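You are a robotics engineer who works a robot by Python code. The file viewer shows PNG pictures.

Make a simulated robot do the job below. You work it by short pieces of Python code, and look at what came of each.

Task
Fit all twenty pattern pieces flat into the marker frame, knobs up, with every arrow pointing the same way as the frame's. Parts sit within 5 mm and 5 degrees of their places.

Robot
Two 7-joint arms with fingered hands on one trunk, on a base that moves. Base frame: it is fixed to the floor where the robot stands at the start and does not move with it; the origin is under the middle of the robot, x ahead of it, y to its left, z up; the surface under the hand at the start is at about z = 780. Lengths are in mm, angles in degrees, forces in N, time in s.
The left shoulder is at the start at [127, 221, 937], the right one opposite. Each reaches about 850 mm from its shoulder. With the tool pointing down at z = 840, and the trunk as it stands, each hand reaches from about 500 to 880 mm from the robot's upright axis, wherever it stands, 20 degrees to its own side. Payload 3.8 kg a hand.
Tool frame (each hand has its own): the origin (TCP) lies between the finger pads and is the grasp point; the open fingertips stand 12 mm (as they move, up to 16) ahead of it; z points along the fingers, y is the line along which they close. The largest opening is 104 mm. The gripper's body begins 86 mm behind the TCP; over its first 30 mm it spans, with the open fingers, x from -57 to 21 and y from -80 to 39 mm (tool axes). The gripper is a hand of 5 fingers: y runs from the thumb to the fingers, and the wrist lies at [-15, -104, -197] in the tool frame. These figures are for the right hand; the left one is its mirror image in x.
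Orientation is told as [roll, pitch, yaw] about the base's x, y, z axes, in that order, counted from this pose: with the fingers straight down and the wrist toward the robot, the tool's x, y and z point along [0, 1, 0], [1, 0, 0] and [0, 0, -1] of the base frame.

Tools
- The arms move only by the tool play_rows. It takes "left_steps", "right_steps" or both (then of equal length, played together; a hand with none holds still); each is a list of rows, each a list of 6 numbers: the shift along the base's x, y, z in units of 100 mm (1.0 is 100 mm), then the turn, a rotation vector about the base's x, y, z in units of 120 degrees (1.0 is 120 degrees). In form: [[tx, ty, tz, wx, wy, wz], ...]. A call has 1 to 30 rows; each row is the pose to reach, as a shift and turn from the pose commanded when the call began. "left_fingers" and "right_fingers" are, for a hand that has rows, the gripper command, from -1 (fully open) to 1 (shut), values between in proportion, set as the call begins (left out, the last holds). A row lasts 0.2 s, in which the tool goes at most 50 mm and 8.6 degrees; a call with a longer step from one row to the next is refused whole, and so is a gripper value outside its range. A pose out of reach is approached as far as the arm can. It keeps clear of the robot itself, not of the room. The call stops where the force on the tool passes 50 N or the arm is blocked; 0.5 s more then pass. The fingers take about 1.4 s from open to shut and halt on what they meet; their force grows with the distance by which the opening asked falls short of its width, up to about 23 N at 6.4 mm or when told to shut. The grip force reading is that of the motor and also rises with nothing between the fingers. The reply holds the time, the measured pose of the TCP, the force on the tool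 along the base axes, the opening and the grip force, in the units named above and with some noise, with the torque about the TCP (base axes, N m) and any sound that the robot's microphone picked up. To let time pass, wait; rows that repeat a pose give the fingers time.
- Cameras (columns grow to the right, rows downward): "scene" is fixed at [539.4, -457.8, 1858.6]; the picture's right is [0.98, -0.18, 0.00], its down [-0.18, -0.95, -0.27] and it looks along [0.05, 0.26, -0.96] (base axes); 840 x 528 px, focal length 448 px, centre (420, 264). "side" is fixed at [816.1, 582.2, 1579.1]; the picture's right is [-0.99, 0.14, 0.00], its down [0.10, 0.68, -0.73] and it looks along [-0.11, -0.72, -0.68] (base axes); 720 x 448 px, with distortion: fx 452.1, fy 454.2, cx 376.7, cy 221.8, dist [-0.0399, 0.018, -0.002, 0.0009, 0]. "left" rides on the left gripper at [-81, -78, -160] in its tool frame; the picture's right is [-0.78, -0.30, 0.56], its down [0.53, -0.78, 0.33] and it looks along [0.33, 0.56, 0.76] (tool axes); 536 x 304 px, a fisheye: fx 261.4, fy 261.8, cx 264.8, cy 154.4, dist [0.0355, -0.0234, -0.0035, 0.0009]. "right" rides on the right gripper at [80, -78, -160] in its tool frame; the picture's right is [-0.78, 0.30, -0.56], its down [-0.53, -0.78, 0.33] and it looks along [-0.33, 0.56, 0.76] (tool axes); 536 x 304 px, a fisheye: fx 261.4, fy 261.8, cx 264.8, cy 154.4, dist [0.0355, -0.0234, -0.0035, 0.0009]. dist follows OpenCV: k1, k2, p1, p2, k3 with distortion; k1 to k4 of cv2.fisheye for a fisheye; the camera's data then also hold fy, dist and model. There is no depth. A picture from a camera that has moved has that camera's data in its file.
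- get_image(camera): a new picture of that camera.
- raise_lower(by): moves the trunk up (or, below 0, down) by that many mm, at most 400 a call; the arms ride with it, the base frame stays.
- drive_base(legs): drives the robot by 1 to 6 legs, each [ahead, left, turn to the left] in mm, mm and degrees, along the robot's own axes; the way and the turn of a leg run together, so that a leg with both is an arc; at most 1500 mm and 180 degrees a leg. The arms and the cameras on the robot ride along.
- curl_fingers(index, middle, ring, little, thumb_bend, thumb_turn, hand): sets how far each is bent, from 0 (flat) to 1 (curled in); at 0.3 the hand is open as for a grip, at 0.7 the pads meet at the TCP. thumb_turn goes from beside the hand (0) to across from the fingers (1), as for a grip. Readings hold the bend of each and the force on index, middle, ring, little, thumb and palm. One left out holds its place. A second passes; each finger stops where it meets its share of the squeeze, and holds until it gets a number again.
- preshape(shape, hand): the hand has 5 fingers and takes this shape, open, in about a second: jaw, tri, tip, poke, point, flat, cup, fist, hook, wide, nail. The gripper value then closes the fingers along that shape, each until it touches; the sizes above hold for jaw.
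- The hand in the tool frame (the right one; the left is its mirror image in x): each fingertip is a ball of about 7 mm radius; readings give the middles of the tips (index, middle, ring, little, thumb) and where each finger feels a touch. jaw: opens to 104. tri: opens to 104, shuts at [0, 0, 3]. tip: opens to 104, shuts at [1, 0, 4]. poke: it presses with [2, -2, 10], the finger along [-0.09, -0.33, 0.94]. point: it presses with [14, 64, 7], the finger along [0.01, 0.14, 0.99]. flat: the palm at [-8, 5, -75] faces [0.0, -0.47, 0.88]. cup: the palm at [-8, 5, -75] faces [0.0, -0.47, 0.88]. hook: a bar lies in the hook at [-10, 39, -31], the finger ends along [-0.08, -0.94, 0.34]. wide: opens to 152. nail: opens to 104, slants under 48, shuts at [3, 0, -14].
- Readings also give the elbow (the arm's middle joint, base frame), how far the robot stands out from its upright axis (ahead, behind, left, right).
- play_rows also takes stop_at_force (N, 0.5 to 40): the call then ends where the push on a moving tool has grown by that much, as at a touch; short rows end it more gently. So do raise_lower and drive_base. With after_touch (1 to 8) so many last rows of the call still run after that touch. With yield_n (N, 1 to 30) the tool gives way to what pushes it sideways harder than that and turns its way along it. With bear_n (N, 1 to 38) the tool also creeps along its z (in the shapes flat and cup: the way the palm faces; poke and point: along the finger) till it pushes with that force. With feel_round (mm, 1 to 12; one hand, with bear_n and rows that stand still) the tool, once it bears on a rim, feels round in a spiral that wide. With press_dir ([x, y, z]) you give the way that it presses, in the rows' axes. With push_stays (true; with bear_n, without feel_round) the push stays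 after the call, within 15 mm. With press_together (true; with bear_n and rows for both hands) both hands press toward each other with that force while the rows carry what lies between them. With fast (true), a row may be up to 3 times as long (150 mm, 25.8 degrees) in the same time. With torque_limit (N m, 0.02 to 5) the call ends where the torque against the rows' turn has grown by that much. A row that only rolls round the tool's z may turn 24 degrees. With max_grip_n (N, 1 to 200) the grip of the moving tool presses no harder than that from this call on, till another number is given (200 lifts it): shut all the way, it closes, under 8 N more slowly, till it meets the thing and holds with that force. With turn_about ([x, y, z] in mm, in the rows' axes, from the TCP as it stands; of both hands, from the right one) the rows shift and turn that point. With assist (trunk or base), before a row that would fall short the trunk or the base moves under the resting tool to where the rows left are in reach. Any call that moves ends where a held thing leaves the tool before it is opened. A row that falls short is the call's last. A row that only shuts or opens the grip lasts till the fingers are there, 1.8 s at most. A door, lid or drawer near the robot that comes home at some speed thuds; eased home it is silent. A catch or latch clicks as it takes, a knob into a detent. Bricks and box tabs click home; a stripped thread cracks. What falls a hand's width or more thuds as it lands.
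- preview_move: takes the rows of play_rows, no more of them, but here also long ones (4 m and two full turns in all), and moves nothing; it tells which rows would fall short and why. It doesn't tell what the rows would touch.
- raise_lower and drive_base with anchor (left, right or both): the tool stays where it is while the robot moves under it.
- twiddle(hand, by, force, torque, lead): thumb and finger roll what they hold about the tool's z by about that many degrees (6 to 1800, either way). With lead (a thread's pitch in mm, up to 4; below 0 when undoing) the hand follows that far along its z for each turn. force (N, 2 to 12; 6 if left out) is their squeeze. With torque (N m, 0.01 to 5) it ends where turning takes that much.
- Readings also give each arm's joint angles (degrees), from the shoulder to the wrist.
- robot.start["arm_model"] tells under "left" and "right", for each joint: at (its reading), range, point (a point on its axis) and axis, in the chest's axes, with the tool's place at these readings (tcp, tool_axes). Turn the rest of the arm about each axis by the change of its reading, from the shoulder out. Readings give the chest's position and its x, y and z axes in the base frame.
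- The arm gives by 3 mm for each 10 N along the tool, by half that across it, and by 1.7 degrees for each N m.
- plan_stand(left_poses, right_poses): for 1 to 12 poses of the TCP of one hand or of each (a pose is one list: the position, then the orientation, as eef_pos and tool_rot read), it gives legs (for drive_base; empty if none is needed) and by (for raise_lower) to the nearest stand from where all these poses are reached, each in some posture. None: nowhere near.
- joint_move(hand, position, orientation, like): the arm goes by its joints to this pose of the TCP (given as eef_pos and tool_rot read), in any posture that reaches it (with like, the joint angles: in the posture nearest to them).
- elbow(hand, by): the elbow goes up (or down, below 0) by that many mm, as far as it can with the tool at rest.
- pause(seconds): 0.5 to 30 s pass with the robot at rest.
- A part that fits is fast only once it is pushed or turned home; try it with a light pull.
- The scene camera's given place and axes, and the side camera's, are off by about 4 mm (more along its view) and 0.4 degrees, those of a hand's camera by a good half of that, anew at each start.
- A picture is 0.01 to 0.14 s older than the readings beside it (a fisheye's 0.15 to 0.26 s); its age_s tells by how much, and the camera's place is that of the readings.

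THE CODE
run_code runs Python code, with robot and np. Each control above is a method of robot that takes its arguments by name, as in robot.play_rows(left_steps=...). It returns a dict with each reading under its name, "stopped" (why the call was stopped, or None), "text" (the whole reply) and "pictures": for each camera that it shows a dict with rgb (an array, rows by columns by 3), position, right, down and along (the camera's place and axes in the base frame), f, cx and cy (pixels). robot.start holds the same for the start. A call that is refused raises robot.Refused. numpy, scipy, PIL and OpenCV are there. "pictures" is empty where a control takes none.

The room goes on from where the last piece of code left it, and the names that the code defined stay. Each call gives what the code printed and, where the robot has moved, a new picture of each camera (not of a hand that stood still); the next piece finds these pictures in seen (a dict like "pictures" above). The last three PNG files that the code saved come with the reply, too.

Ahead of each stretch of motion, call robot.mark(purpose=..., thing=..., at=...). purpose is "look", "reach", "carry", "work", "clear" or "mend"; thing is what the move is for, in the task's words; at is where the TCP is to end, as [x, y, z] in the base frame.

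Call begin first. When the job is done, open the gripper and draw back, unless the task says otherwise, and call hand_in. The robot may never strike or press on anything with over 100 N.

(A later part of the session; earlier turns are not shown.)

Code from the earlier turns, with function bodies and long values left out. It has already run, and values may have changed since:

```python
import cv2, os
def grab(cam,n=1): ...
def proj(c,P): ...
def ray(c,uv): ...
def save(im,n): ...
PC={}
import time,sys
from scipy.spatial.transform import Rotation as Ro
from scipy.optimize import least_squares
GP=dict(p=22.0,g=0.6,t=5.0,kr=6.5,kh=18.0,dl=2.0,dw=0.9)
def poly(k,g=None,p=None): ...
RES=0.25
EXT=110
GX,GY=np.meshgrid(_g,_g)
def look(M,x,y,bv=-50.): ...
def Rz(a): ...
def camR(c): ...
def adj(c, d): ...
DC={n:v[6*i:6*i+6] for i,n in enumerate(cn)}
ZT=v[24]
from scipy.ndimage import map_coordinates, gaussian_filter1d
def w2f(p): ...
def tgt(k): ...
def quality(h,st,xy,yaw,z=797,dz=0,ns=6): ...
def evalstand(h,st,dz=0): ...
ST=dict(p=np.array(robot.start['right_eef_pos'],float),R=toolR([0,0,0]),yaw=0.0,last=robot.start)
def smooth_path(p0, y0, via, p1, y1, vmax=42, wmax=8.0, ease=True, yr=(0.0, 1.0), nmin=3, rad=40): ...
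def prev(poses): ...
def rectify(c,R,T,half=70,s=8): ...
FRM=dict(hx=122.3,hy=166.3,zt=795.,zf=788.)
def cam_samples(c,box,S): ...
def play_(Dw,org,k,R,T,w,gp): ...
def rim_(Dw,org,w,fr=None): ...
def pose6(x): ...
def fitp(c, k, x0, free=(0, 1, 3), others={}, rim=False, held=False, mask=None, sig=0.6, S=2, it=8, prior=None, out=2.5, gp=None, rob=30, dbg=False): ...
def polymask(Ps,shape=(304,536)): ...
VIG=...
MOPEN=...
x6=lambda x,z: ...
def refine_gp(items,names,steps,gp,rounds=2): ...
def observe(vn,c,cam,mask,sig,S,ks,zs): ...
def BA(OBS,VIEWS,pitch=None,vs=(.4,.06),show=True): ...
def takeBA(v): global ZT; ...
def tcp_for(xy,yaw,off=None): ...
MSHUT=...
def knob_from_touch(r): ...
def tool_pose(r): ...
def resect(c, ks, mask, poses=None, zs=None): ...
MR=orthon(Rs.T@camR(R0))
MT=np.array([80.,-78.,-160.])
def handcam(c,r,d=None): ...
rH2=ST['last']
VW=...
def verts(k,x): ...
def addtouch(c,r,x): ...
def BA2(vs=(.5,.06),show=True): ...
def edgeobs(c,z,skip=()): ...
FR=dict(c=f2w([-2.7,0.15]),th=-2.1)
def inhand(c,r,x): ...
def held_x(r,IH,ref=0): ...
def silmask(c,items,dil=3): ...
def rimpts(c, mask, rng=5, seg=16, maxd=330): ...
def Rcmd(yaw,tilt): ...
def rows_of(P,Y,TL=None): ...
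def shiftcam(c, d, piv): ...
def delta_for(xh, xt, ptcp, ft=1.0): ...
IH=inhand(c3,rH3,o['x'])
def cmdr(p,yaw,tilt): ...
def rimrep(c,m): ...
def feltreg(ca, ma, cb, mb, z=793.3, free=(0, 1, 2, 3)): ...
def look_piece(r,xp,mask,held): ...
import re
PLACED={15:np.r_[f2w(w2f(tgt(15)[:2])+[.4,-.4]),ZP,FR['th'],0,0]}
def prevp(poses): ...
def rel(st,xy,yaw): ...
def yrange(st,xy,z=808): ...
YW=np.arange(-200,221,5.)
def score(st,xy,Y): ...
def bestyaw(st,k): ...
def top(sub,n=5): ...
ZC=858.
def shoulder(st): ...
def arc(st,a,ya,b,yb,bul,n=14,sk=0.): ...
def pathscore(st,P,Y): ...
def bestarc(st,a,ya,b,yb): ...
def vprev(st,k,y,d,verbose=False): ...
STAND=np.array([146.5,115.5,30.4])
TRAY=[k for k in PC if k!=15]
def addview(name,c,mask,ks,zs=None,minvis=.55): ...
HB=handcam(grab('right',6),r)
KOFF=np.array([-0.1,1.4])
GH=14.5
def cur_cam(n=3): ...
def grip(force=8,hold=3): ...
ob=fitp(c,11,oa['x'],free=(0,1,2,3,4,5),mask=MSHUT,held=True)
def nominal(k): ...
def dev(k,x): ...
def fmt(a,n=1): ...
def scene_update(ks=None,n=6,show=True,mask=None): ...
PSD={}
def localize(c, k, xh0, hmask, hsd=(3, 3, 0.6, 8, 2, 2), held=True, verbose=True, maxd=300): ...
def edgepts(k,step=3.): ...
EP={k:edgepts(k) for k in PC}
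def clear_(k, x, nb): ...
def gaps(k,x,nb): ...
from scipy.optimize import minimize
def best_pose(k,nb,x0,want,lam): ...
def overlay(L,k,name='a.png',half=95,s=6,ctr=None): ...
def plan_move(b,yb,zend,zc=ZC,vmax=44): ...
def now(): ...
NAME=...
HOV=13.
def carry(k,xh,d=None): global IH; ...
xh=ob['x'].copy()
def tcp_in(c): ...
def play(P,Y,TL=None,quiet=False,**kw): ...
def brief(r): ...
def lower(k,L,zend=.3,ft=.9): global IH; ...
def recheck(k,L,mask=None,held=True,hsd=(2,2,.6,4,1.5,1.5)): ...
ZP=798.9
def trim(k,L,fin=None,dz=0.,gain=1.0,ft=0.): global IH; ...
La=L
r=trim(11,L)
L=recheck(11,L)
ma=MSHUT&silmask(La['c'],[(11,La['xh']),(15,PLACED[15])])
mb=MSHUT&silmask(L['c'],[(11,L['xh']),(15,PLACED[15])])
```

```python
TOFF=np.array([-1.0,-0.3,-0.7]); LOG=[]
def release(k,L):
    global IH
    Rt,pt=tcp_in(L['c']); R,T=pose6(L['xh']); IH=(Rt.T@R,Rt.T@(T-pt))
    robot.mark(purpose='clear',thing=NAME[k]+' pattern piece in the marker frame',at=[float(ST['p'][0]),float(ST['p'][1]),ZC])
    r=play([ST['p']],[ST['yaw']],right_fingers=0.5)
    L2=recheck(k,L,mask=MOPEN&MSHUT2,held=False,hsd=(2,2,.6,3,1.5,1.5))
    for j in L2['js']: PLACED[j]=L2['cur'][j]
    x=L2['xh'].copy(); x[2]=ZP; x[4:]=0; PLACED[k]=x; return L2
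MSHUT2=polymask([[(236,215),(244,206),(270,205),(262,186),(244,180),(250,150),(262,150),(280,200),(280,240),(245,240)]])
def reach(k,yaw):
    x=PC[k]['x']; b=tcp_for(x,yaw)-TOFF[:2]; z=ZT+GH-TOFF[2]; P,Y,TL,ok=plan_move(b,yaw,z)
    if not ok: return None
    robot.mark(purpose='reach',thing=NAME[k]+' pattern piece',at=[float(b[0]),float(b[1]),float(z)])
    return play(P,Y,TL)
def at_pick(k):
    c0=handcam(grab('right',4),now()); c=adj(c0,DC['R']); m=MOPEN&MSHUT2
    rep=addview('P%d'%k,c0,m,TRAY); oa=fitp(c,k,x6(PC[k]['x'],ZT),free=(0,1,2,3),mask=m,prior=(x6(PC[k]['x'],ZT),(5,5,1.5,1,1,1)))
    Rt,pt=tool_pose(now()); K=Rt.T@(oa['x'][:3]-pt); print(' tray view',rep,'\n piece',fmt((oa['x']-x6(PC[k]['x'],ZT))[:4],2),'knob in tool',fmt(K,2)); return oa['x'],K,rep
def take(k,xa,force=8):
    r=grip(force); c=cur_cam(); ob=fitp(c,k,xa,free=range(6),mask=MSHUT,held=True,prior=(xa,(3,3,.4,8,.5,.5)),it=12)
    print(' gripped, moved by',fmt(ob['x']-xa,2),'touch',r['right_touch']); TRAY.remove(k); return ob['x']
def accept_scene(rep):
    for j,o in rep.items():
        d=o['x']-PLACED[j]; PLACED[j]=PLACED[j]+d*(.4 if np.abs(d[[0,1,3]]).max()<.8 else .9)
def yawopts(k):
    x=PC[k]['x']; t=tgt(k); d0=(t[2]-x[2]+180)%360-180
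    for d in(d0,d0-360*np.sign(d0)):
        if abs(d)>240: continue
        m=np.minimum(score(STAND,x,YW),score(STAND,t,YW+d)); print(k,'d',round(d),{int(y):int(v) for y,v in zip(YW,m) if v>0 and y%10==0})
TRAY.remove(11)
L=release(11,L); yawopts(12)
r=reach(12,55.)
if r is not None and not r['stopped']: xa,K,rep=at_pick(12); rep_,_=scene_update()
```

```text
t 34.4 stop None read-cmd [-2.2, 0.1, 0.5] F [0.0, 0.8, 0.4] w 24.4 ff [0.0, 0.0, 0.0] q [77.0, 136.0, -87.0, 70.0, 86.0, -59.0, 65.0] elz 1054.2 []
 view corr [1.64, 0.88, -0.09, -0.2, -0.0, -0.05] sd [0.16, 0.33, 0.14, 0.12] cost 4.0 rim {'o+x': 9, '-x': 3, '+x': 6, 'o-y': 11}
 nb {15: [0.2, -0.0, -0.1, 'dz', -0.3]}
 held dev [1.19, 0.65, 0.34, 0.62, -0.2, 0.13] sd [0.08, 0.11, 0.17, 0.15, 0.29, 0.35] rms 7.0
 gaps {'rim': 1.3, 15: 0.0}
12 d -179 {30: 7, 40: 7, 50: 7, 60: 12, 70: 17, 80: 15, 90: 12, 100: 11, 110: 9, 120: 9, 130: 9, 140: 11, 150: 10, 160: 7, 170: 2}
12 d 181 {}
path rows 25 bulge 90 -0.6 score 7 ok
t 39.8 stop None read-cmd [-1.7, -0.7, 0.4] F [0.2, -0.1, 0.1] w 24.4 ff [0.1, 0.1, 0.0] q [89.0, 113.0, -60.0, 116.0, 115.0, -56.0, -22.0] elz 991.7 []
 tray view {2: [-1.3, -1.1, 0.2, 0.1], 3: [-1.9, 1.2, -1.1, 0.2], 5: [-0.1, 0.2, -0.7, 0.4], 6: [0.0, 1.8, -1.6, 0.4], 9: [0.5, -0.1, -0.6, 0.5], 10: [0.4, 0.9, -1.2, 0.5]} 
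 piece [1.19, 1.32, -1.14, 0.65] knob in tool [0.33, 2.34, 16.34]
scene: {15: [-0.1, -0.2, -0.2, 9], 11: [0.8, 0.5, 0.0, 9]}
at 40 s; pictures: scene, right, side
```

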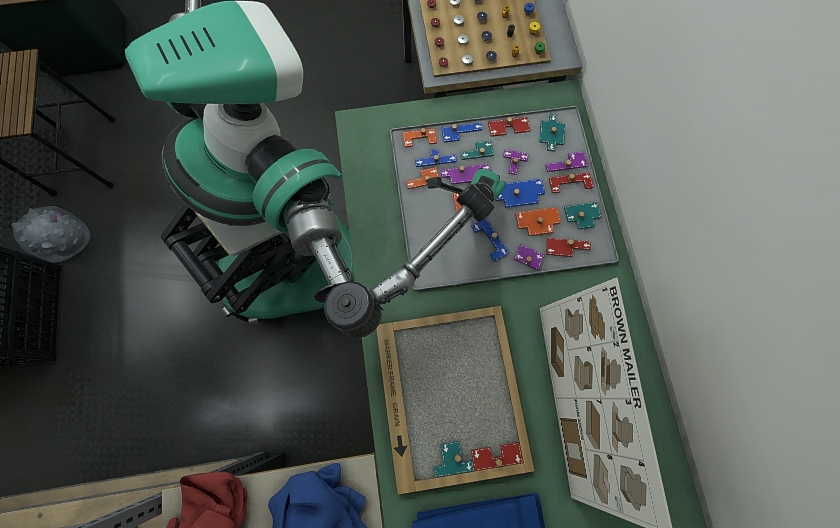

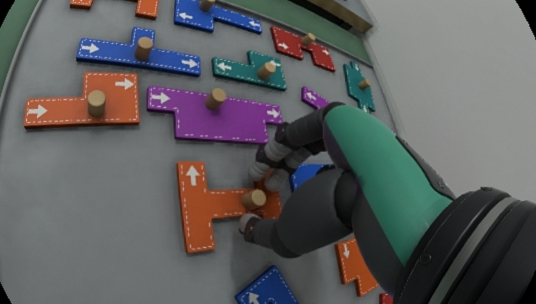

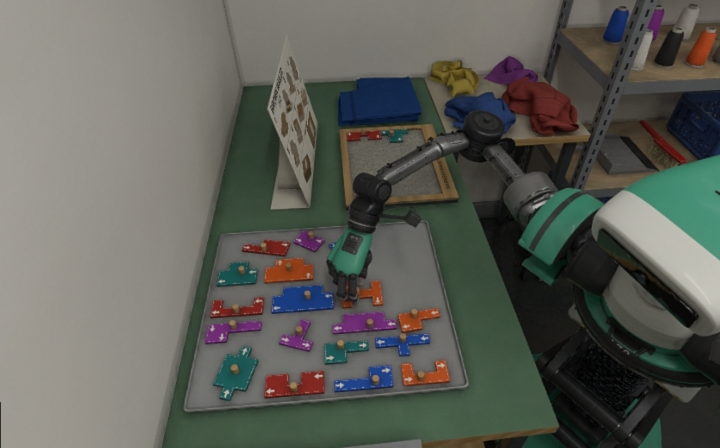

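```python
accept_scene(rep_)
def take(k,xa,K,force=8):
    Rt,pt=tool_pose(now()); e=Rt@(K-np.r_[KOFF,GH]); e=np.where(np.abs(e)>.4,e,0)
    r=play([ST['p']+e],[ST['yaw']],right_fingers=1.0,max_grip_n=force,quiet=True)
    c=cur_cam(); ob=fitp(c,k,xa,free=range(6),mask=MSHUT,held=True,prior=(xa,(3,3,.5,8,.5,.5)),it=12)
    print(' shift',fmt(e),'gripped, moved by',fmt(ob['x']-xa,2),'ff',r['right_finger forces'],'touch',r['right_touch']); TRAY.remove(k); return ob['x'],r
def hover(k):
    xp=held_x(now(),IH,FR['th']); L=localize(cur_cam(),k,xp,MSHUT,hsd=(3,3,.6,8,3,3)); return L
xh,r=take(12,xa,K)
r=carry(12,xh,-179)
if r is not None and not r['stopped']: L=hover(12); overlay(L,12); print(ST['last']['right_touch'])
```

```text
Traceback (most recent call last):
  File "code42", line 10, in <module>
    xh,r=take(12,xa,K)
         ~~~~^^^^^^^^^
  File "code42", line 7, in take
    print(' shift',fmt(e),'gripped, moved by',fmt(ob['x']-xa,2),'ff',r['right_finger forces'],'touch',r['right_touch']); TRAY.remove(k); return ob['x'],r
                                                                                                      ~^^^^^^^^^^^^^^^
KeyError: 'right_touch'
at 41 s; pictures: scene, right, side
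```

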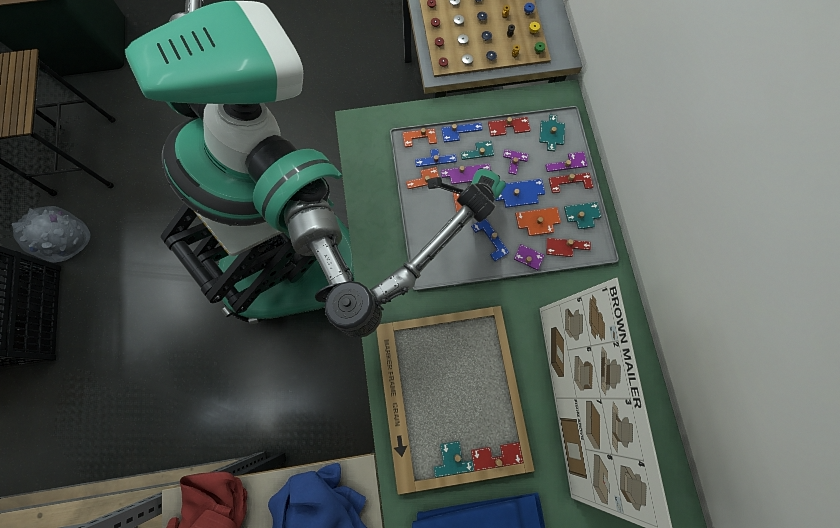

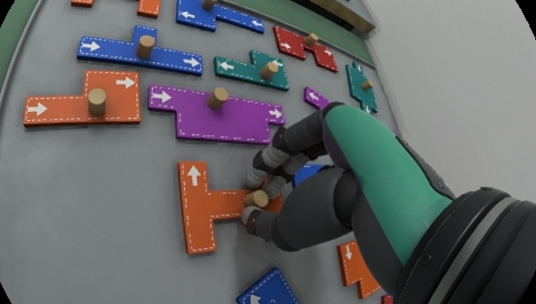

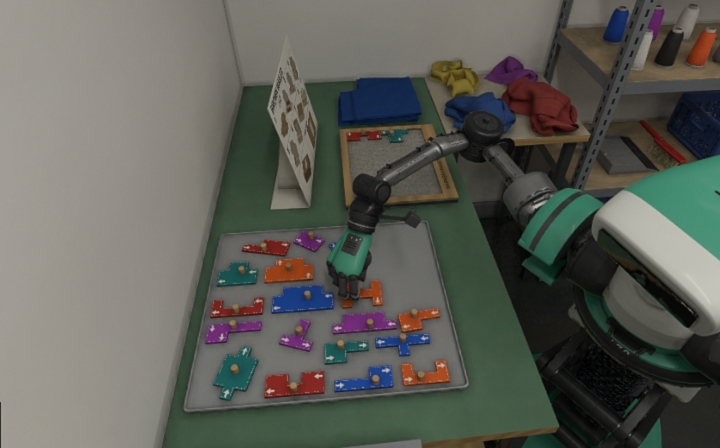

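```python
def gripped(k,xa,r):
    c=cur_cam(); ob=fitp(c,k,xa,free=range(6),mask=MSHUT,held=True,prior=(xa,(3,3,.5,8,.5,.5)),it=12)
    print(' gripped, moved by',fmt(ob['x']-xa,2),'ff',r['right_finger forces'],'touch',r.get('right_touch'),'t',r['time_s'])
    ok=r.get('right_touch') is not None and r['right_finger forces'][4]>1.5
    if ok and k in TRAY: TRAY.remove(k)
    return ob['x'],ok
r=play([ST['p']]*3,[ST['yaw']]*3,right_fingers=1.0,max_grip_n=8)
xh,ok=gripped(12,xa,r)
if ok:
    r=carry(12,xh,-179)
    if r is not None and not r['stopped']: L=hover(12); overlay(L,12); print(ST['last'].get('right_touch'))
```

```text
t 41.6 stop None read-cmd [-2.4, 0.1, -1.5] F [-0.3, -0.7, 0.2] w 4.1 ff [3.9, 3.5, 7.2] q [89.0, 113.0, -60.0, 116.0, 115.0, -56.0, -23.0] elz 991.4 []
 gripped, moved by [0.88, 1.14, 2.85, -1.32, -1.49, -1.14] ff [3.9, 3.5, 0.1, 0.1, 7.2, 0.0] touch [[4.0, 5.9, 4.9], [-5.3, 5.1, 3.6], None, None, [0.0, -3.9, 2.7]] t 41.6
path rows 28 bulge 60 0.6 score 11 ok
t 47.7 stop None read-cmd [-1.3, -0.8, 0.6] F [0.2, -0.5, -0.1] w 3.8 ff [4.6, 5.1, 7.1] q [63.0, 118.0, -73.0, 47.0, 90.0, -82.0, 88.0] elz 1033.7 []
 view corr [2.47, 0.0, 0.52, 0.03, -0.0, -0.02] sd [0.1, 0.23, 0.41, 0.11] cost 1.6 rim {'-y': 1, 'o+x': 10, '+x': 6, 'o-y': 13}
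 nb {15: [0.3, -0.0, -0.2, 'dz', 0.5]}
 held dev [3.88, 0.92, 16.76, -1.16, 0.62, -0.05] sd [0.06, 0.07, 0.1, 0.1, 0.26, 0.22] rms 6.6
[[5.1, 5.9, 4.5], [-4.6, 4.9, 3.7], None, None, [0.0, -3.8, 2.9]]
at 48 s; pictures: scene, right, side, a.png
```

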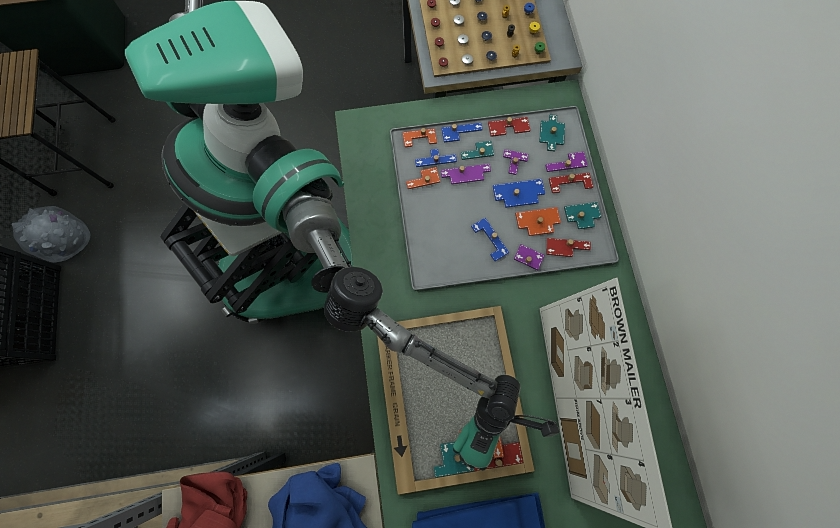

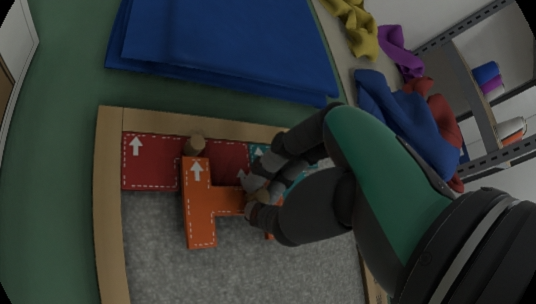

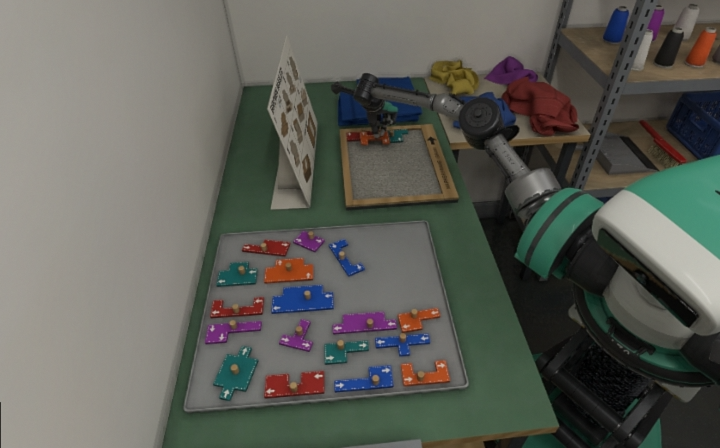

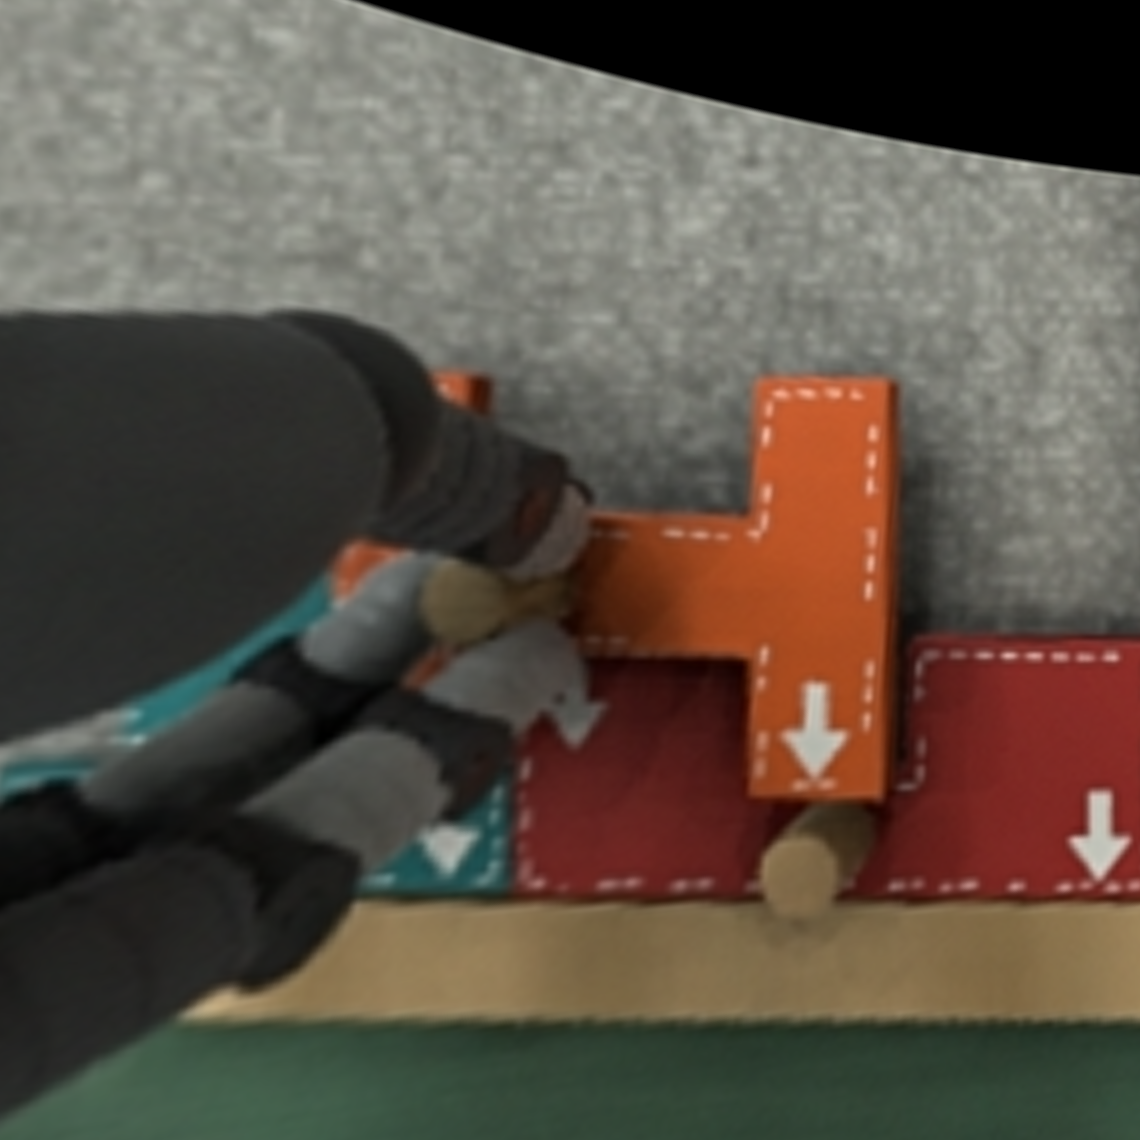

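```python
c=L['c']; Rt,pt=tcp_in(c); R,T=pose6(L['xh']); print('IH at grip',fmt(IH[1],2),'now',fmt(Rt.T@(T-pt),2),'knob at grip height',fmt(Rt.T@(T+R@[0,0,11]-pt),2),knob_from_touch(ST['last']))
pics=[]
for zt in(None,12,14.5):
    x0=L['xh'].copy()
    if zt is not None:
        u=x0[:3]-c['position']; x0[:3]=c['position']+u*((pt[2]-zt-c['position'][2])/u[2])
    o=fitp(c,12,x0,free=range(6) if zt is None else (0,1,3,4,5),others=L['cur'],rim=True,held=True,mask=MSHUT,it=12,dbg=True); R,T=pose6(o['x'])
    print(zt,fmt(dev(12,o['x']),2),round(o['rms'],2),fmt(Rt.T@(T+R@[0,0,11]-pt),2)); pics.append(o['pic'])
save(cv2.resize(pics[0],None,fx=4,fy=4,interpolation=cv2.INTER_NEAREST)*1.3,'a.png'); save(cv2.resize(pics[2],None,fx=4,fy=4,interpolation=cv2.INTER_NEAREST)*1.3,'b.png')
save(cv2.resize(c['rgb'][130:260,170:320],None,fx=8,fy=8,interpolation=cv2.INTER_CUBIC)*1.8,'c.png')
```

```text
IH at grip [-0.32, 2.95, 11.65] now [0.46, 1.5, 8.41] knob at grip height [0.52, 1.61, -2.59] (array([0.68858498, 2.02522078]), array([-0.52850134, -0.38057422, -0.53422244]))
None [4.24, 1.2, 18.12, -1.22, 0.91, 0.49] 6.69 [0.79, 1.16, -3.94]
12 [3.18, 0.1, 13.17, -0.41, -1.84, -2.03] 6.45 [-0.23, 2.49, 1.01]
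14.5 [2.74, -0.66, 10.67, 0.32, -3.95, -3.37] 6.45 [-0.65, 3.17, 3.54]
at 48 s; pictures: a.png, b.png, c.png
```

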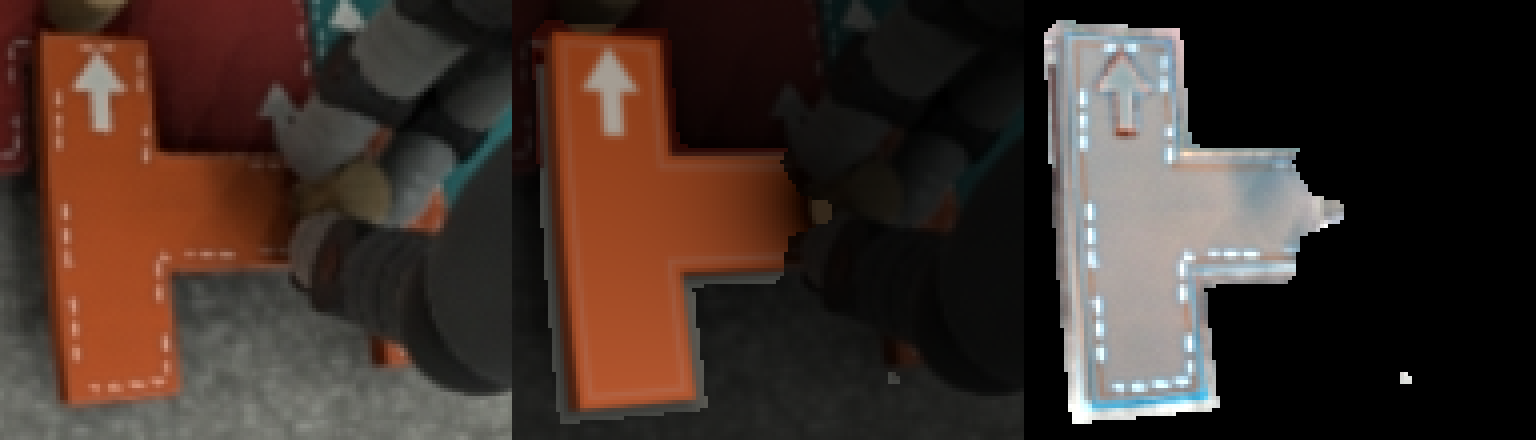

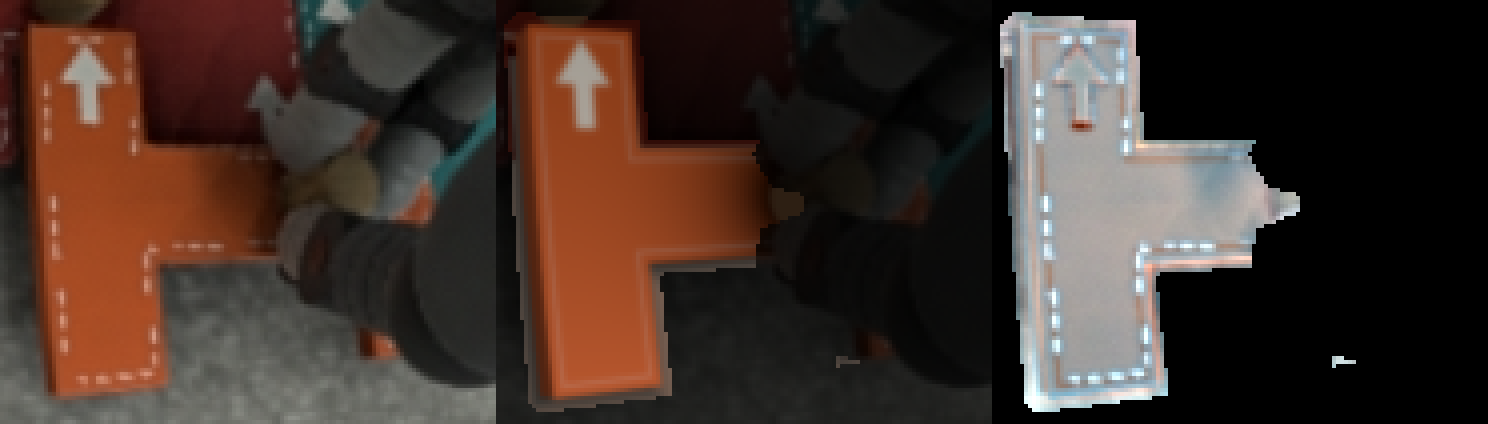

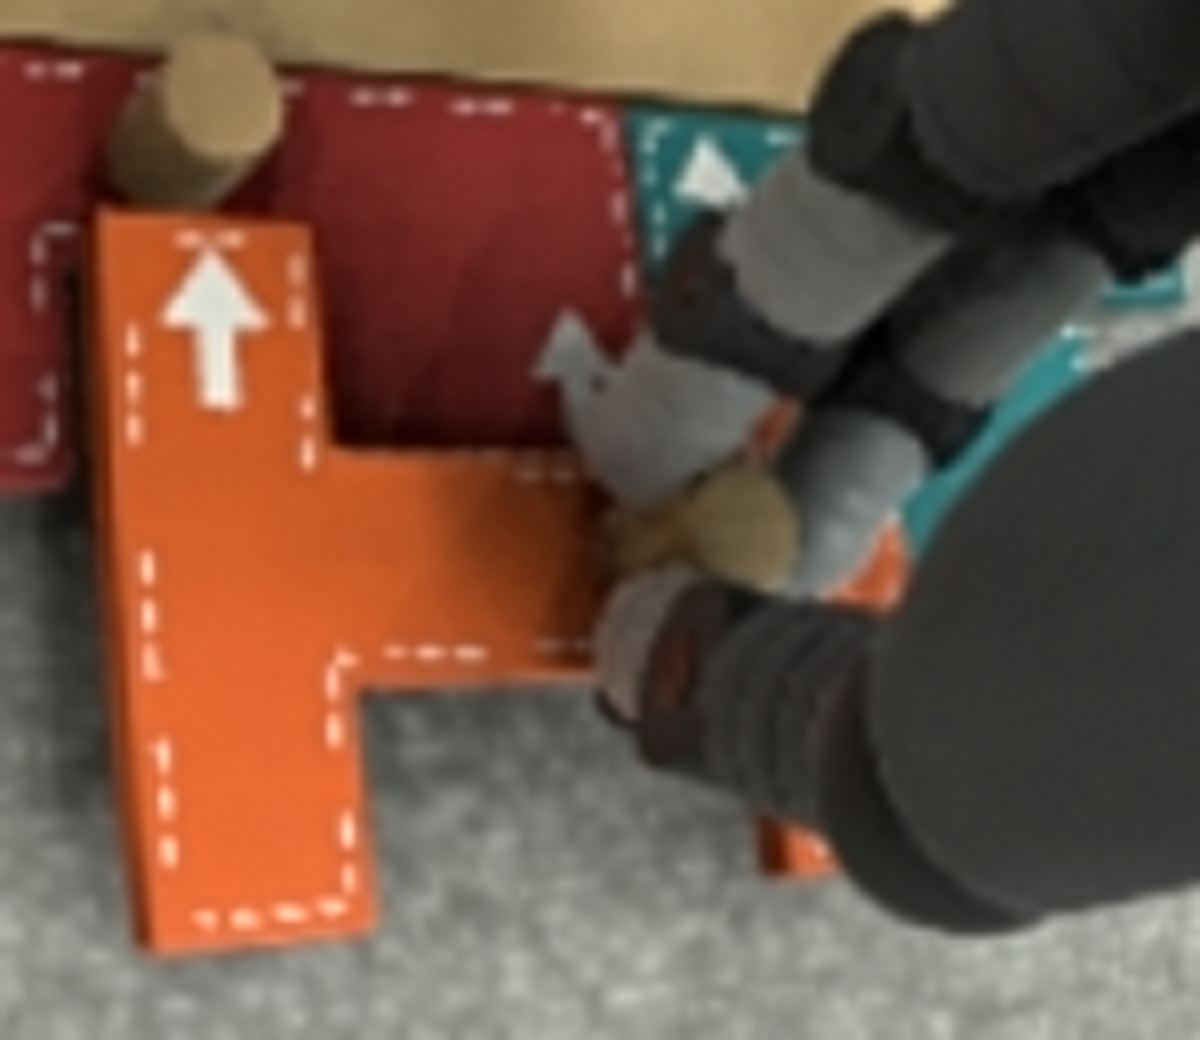

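```python
for k,p in PC.items():
    gy_,gx_=np.gradient(p['sdf']); p['nx']=cv2.GaussianBlur((np.abs(gx_)>np.abs(gy_)).astype(np.float32),(0,0),1)
def fitp(c,k,x0,free=(0,1,3),others={},rim=False,held=False,mask=None,sig=.6,S=2,it=8,prior=None,out=2.5,gp=None,rob=30,dbg=False,extra=None,dashw=.45):
    gp=gp or GP; x=np.array(x0,float); R,T=pose6(x); P=poly(k); P=np.vstack([P,(P+np.roll(P,1,0))/2])
    P3=np.vstack([np.c_[P,0*P[:,0]],np.c_[P,0*P[:,0]-6],[[7,7,17],[-7,-7,17],[7,-7,17],[-7,7,17]]])
    if ((P3@R.T+T-c['position'])@c['along']).min()<20: return None
    uv=proj(c,P3@R.T+T); h,wd=c['rgb'].shape[:2]
    u0,v0=np.maximum(np.floor(uv.min(0))-8,0).astype(int); u1,v1=np.minimum(np.ceil(uv.max(0))+9,[wd,h]).astype(int)
    if u1-u0<14 or v1-v0<14: return None
    box=(u0,v0,u1,v1); img=c['rgb'][v0:v1,u0:u1].astype(np.float32); Dw=cam_samples(c,box,S); org=c['position']; px=np.linalg.norm(T-org)/c['f']; w=px/S*1.3
    dn=lambda a:cv2.resize(np.ascontiguousarray(a,np.float32),(u1-u0,v1-v0),interpolation=cv2.INTER_AREA)
    bl=lambda a:cv2.GaussianBlur(dn(a),(7,7),sig)
    free_=np.ones(Dw.shape[:2],np.float32); fx=[]; OL=[]
    for j,xo in others.items():
        if j==k or np.linalg.norm(xo[:2]-x[:2])>160: continue
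        Vj=verts(j,xo)
        if ((Vj-org)@c['along']).min()>5:
            uj=proj(c,Vj)
            if uj[:,0].max()<u0-15 or uj[:,0].min()>u1+15 or uj[:,1].max()<v0-15 or uj[:,1].min()>v1+15: continue
        L=play_(Dw,org,j,*pose6(xo),w,gp)
        if L['sil'].max()>0 or L['kn'].max()>0: OL.append(L)
    kn=0*free_; kt=0*free_
    for L in OL: kn=np.maximum(kn,L['kn']); kt=np.maximum(kt,L['kt'])
    if OL: fx+=[(kn-kt,2),(kt,2)]; free_=free_*(1-kn)
    f2=kn
    if rim: ra,rb,rs=rim_(Dw,org,w); fx.append((ra*free_,1)); free_=free_*(1-ra)
    for L in OL: fx+=[(L['top']*free_,1),(L['dash']*free_,1),(L['arr']*free_,1)]; free_=free_*(1-L['top'])
    f1=1-free_
    for L in OL: fx.append((L['sil']*free_,0)); free_=free_*(1-L['sil'])
    if rim: fx.append((rb*free_,0)); free_=free_*(1-rb); fx.append((rs*free_,0))
    fx.append((free_,0))
    def parts(x):
        L=play_(Dw,org,k,*pose6(x),w,gp); nk=1-L['kn']
        if held: v=nk; side=(L['sil']-L['top'])*v; oc=[(1-L['sil'])*nk]*3
        else: v=nk*(1-f2); side=(L['sil']-L['top'])*nk*(1-f1); oc=[(1-L['sil'])*nk,(1-L['top'])*nk,nk]
        return L,v,side,oc
    def own(L,v,side,S0):
        tp=L['top']*v
        return [tp,tp*S0[0],tp*S0[1],tp*S0[2],tp*S0[3],side*S0[4],side*(1-S0[4]),L['dash']*v,L['arr']*v,L['kn']-L['kt'],L['kt']]
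    free=list(free); hs=np.array([.15,.15,.25,.15,.3,.3])*max(1,px/1.2)
    for i in range(it):
        L,v,side,oc=parts(x); rr=np.hypot(L['x'],L['y']); S0=[L['x']/40,L['y']/40,np.exp(-rr/12),np.exp(-rr/30),look(PC[k]['nx'],L['x'],L['y'],0.)]
        ds=np.minimum(L['ds'],0); fxx=fx+[(np.exp(ds/5)*free_,0),(free_*S0[0],0),(free_*S0[1],0)]
        cl=own(L,v,side,S0); no=len(cl); cl+=[a*oc[l] for a,l in fxx]; A=np.stack([bl(a) for a in cl],-1)
        m=(dn(L['ds'])>-out*px)|(cv2.dilate(dn(L['kn']),np.ones((3,3)))>.05); m[:1]=m[-1:]=False; m[:,:1]=m[:,-1:]=False
        if mask is not None: m&=mask[v0:v1,u0:u1]
        if m.sum()<60: return None
        Am=A[m].astype(float); b=img[m].astype(float); dm=A[...,7][m]; w0=1/np.sqrt(1+(1/dashw**2-1)*(dm/max(dm.max(),1e-6))**2); wt=w0
        for _ in range(2):
            Aw=Am*wt[:,None]; G=np.linalg.inv(Aw.T@Aw+2e-2*np.eye(Aw.shape[1])); col=G@Aw.T@(b*wt[:,None]); r=b-Am@col
            if _==0: wt=w0/np.sqrt(1+(np.linalg.norm(r,axis=1)*w0/rob)**2)
        c32=col.astype(np.float32); B=[sum((a[...,None]*c32[no+n] for n,(a,l) in enumerate(fxx) if l==ll),np.zeros(3,np.float32)) for ll in range(3)]
        def render(x):
            L,v,side,oc=parts(x); return bl(np.stack(own(L,v,side,S0),-1)@c32[:no]+sum(oc[l][...,None]*B[l] for l in range(3)))[m]
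        # work along directions in which the image changes independently (z moves along the ray)
        Bm=np.eye(6)[:,free]
        if 2 in free and 0 in free: u=x[:3]-org; Bm[:3,free.index(2)]=u/u[2]
        J=[]
        for n,j in enumerate(free):
            hh=hs[j]*(2.5 if j==2 else 1); dI=(render(x+Bm[:,n]*hh)-render(x-Bm[:,n]*hh))/(2*hh)*wt[:,None]; J.append((dI-Aw@(G@(Aw.T@dI))).ravel())
        J=np.stack(J,1)@np.linalg.inv(Bm[free]); rw=(r*wt[:,None]).ravel(); s2=(rw**2).mean()*10; Hh=J.T@J/s2; gr=J.T@rw/s2
        if prior is not None:
            pw=1/np.array(prior[1],float)[free]**2; Hh=Hh+np.diag(pw); gr=gr+pw*(np.array(prior[0])-x)[free]
        if extra is not None:
            e=extra(x); Je=np.stack([(extra(x+np.eye(6)[j]*.01)-e)/.01 for j in free],1); Hh=Hh+Je.T@Je; gr=gr-Je.T@e
        dx=np.linalg.solve(Hh,gr); dx*=min(1,2.5/np.abs(dx).max()); x[free]+=dx
        if np.abs(dx).max()<.025: break
    o=dict(x=x,rms=np.sqrt((rw**2).mean()),H=Hh,sd=np.sqrt(np.diag(np.linalg.inv(Hh))),n=int(m.sum()),free=free,it=i)
    if dbg: mod=A@c32; o['pic']=np.hstack([img,np.where(m[...,None],mod,img*.3),np.where(m[...,None],128+2*(img-mod),0)])
    return o
# arrow shape and edge parameters from well seen lying pieces
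cP=adj(VW['P12']['c'],DC['R']); cB=adj(HB,DC['R']); H1c=adj(VW['H1']['c'],DC['R']); mo=MOPEN&MSHUT2
items=[(H1c,11,MOPEN),(H1c,15,MOPEN),(cB,12,MOPEN),(cB,10,MOPEN),(cP,9,mo),(cB,13,MOPEN)]
X0=[fitp(c_,k,x6(PC[k]['x'],ZT),free=(0,1,2,3),mask=m_)['x'] for c_,k,m_ in items]
def arrowmap2(cells,a):
    A=np.zeros(GX.shape,np.uint8); srt=sorted(cells,key=lambda c:(-c[1],c[0]))
    for i,j in (srt[0],srt[-1]):
        P=np.array([[0,-a['tip']],[a['hw'],a['hb']],[a['sw'],a['hb']],[a['sw'],a['tail']],[-a['sw'],a['tail']],[-a['sw'],a['hb']],[-a['hw'],a['hb']]])+[22*i,22*j]
        M=np.zeros((400,400),np.uint8); o_=np.round((np.array([22*i,22*j])-12.5+EXT)/RES).astype(int)
        cv2.fillPoly(M,[np.round((((P+EXT)/RES-o_)*4+1.5)*16).astype(np.int32)],255,shift=4); A[o_[1]:o_[1]+100,o_[0]:o_[0]+100]|=cv2.resize(M,(100,100),interpolation=cv2.INTER_AREA)
    return cv2.GaussianBlur(A.astype(np.float32)/255,(0,0),.8)
AP=dict(tip=8.,hw=5.3,hb=0.,sw=1.7,tail=7.7); t0=time.time()
def tot(ap,gp,sg):
    e=0
    for (c_,k,m_),x in zip(items,X0):
        PC[k]['arr']=arrowmap2(PC[k]['cells'],ap); e+=fitp(c_,k,x,free=(0,1),mask=m_,it=1,gp=gp,sig=sg,out=3.5,rob=80)['rms']**2
    return e
sg=.6
for rd in range(2):
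    for n,h in(('tip',.4),('hw',.3),('hb',.3),('sw',.15),('tail',.3),('g',.15),('dl',.2),('t',.6),('kr',.2),('kh',.5),('sg',.07)):
        f=lambda d:tot({**AP,n:AP[n]+d} if n in AP else AP,{**GP,n:GP[n]+d} if n in GP else GP,sg+d*(n=='sg')); e=[f(-h),f(0),f(h)]; den=e[0]-2*e[1]+e[2]
        d=float(np.clip(h*(e[0]-e[2])/(2*den),-1.5*h,1.5*h)) if den>0 else 0.
        if n in AP: AP[n]+=d
        elif n in GP: GP[n]+=d
        else: sg+=d
    X0=[fitp(c_,k,x,free=(0,1,2,3),mask=m_,sig=sg,it=3)['x'] for (c_,k,m_),x in zip(items,X0)]
    print({n:round(v,2) for n,v in {**AP,**GP}.items()},round(sg,2),[round(x[2],1) for x in X0],time.time()-t0)
for k,p in PC.items(): p['arr']=arrowmap2(p['cells'],AP)
```

```text
{'tip': 7.8, 'hw': 5.5, 'hb': 0.07, 'sw': 1.73, 'tail': 7.56, 'p': 22.0, 'g': 0.72, 't': 6.97, 'kr': 6.16, 'kh': 15.53, 'dl': 2.04, 'dw': 0.7} 0.7 [np.float64(793.1), np.float64(792.4), np.float64(791.6), np.float64(792.0), np.float64(791.1), np.float64(791.3)] 38.745702266693115
{'tip': 7.67, 'hw': 5.53, 'hb': 0.08, 'sw': 1.68, 'tail': 7.62, 'p': 22.0, 'g': 0.72, 't': 7.16, 'kr': 6.19, 'kh': 15.49, 'dl': 2.05, 'dw': 0.7} 0.76 [np.float64(793.1), np.float64(792.4), np.float64(791.7), np.float64(792.1), np.float64(791.1), np.float64(791.3)] 75.75227451324463
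at 48 s; pictures: none, as the robot has not moved
```

```python
GP.update(t=7.0,kr=6.25); FRM['zf']=792.3
_f=fitp.__defaults__; fitp.__defaults__=_f[:5]+(.72,)+_f[6:]
zp=lambda P:[(170+x/8-.44,130+y/8-.44) for x,y in P]
IDX=zp([(640,505),(605,475),(600,420),(620,350),(650,325),(655,270),(690,215),(720,210),(760,170),(810,140),(815,70),(870,15),(930,0)])+[(322,109),(330,101),(345,104),(370,108),(460,192),(536,175),(536,304),(352,304),(352,234),(320,241)]+zp([(1060,910),(1000,935),(930,930),(860,890),(820,820),(720,790),(645,760),(640,730),(600,700),(595,640),(620,585),(670,565),(700,540),(690,480)])
MS0=polymask([np.round(IDX)]); MSHUT=cv2.erode(MS0.astype(np.uint8),np.ones((5,5))).astype(bool)&VIG
def knobtop(c,x,dbg=False):
    # centre of the knob's top in the picture, from its rim on the side away from its foot
    R,T=pose6(x); im=c['rgb']; f=cv2.GaussianBlur((im[...,0]+im[...,1]*.6-1.6*im[...,2]),(0,0),.3); ctr=T+R@[0,0,GP['kh']]
    aw=ctr-c['position']; a0=np.arctan2(aw[1],aw[0]); an=a0+np.radians(np.arange(-70,71,10)); dr=np.stack([np.cos(an),np.sin(an),0*an],1); off=np.zeros(3); sd=9
    for it in range(3):
        s=np.arange(-3.5,3.51,.1)*(1 if it==0 else .6); uv=proj(c,ctr+off+(GP['kr']+s)[None,:,None]*dr[:,None]); pr=map_coordinates(f,[uv[...,1],uv[...,0]],order=1)
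        g=-gaussian_filter1d(pr,3,axis=1,order=1); j=g.argmax(1); w=g.max(1); ok=(j>1)&(j<len(s)-2)&(w>.4*np.median(w))
        if ok.sum()<6: return None
        o=least_squares(lambda d:dr[ok,:2]@d-s[j[ok]],np.zeros(2),loss='soft_l1',f_scale=.2); off[:2]+=o.x; sd=np.median(np.abs(o.fun))
    return proj(c,ctr+off),sd,int(ok.sum())
c=L['c']; Rt,pt=tcp_in(c); kc,_=knob_from_touch(ST['last'])
x0=L['xh'].copy(); u=x0[:3]-c['position']; x0[:3]=c['position']+u*((pt[2]-13-c['position'][2])/u[2])
kt=knobtop(c,x0); print(kt); 
def anchors(c,kc,kt,hz=None,hsd=.5):
    Rt,pt=tcp_in(c)
    def f(x):
        R,T=pose6(x); o=Rt.T@(T-pt); a=Rt.T@R[:,2]; K=o+a*((3.5-o[2])/a[2]); r=[]
        if kc is not None: r+=list((K[:2]-kc)/.5)
        if kt is not None: r+=list((proj(c,T+R@[0,0,GP['kh']])-kt[0])/.45)
        if hz is not None: r.append((o[2]-hz)/hsd)
        return np.array(r+[0.])
    return f
for lab,ex in(('none',None),('touch',anchors(c,kc,None)),('top',anchors(c,None,kt)),('both',anchors(c,kc,kt)),('both z13.5',anchors(c,kc,kt,13.5))):
    o=fitp(c,12,x0,free=range(6),others=L['cur'],rim=True,held=True,mask=MSHUT,it=15,dbg=True,extra=ex); R,T=pose6(o['x'])
    print(lab,fmt(dev(12,o['x']),2),fmt(o['sd'],2),round(o['rms'],2),o['it'],'in tool',fmt(Rt.T@(T-pt),2),fmt(anchors(c,kc,kt)(o['x']),1))
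save(cv2.resize(o['pic'],None,fx=4,fy=4,interpolation=cv2.INTER_NEAREST)*1.3,'a.png')
# test on pictures where the piece lay flat
c2=adj(VW['H2']['c'],DC['R']); o=fitp(c2,15,x6(PC[15]['x'],ZT),free=range(6),held=True,mask=MSHUT,it=15); print('H2',fmt(o['x'],2),fmt(o['sd'],2)); kt2=knobtop(c2,o['x']); print(kt2,fmt(anchors(c2,knob_from_touch(rH2)[0],kt2)(o['x']),1))
o=fitp(cP,12,x6(PC[12]['x'],ZT),free=range(6),held=True,mask=mo,it=15); print('P12',fmt(o['x'],2),fmt(o['sd'],2)); kt2=knobtop(cP,o['x']); print(kt2,fmt(anchors(cP,None,kt2)(o['x']),1))
```

```text
(array([262.3828938, 195.5443649]), np.float64(0.18547795250278115), 13)
none [2.63, -0.1, 13.23, -0.84, -0.65, -0.54] [0.07, 0.06, 0.15, 0.09, 0.24, 0.17] 4.63 7 in tool [-0.08, 3.02, 11.94] [-1.8, 1.9, 0.7, -0.0, 0.0]
touch [2.65, -0.08, 13.29, -0.85, -0.64, -0.56] [0.06, 0.06, 0.14, 0.09, 0.23, 0.17] 4.63 8 in tool [-0.07, 3.0, 11.88] [-1.7, 1.9, 0.8, 0.0, 0.0]
top [2.63, -0.09, 13.22, -0.85, -0.63, -0.57] [0.07, 0.06, 0.14, 0.08, 0.23, 0.17] 4.63 8 in tool [-0.08, 3.02, 11.95] [-1.8, 1.9, 0.7, 0.0, 0.0]
both [2.65, -0.09, 13.27, -0.84, -0.65, -0.55] [0.06, 0.06, 0.14, 0.08, 0.23, 0.17] 4.63 8 in tool [-0.07, 3.0, 11.9] [-1.8, 1.9, 0.8, 0.0, 0.0]
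both z13.5 [2.61, -0.09, 13.11, -0.87, -0.58, -0.65] [0.06, 0.06, 0.14, 0.09, 0.23, 0.17] 4.63 6 in tool [-0.09, 3.03, 12.06] [-1.8, 2.0, 0.6, 0.0, 0.0]
H2 [652.33, -176.46, 790.94, 48.28, -0.27, 0.42] [0.03, 0.03, 0.07, 0.06, 0.14, 0.12]
(array([261.65380027, 199.92314199]), np.float64(0.07198940603006788), 15) [0.8, 0.2, 0.9, -0.6, 0.0]
P12 [774.44, -26.39, 790.52, -182.91, -2.22, 1.11] [0.07, 0.06, 0.15, 0.08, 0.21, 0.16]
(array([257.31796701, 197.2986289 ]), np.float64(0.21377238907273555), 12) [2.9, -0.6, 0.0]
at 48 s; pictures: a.png
```

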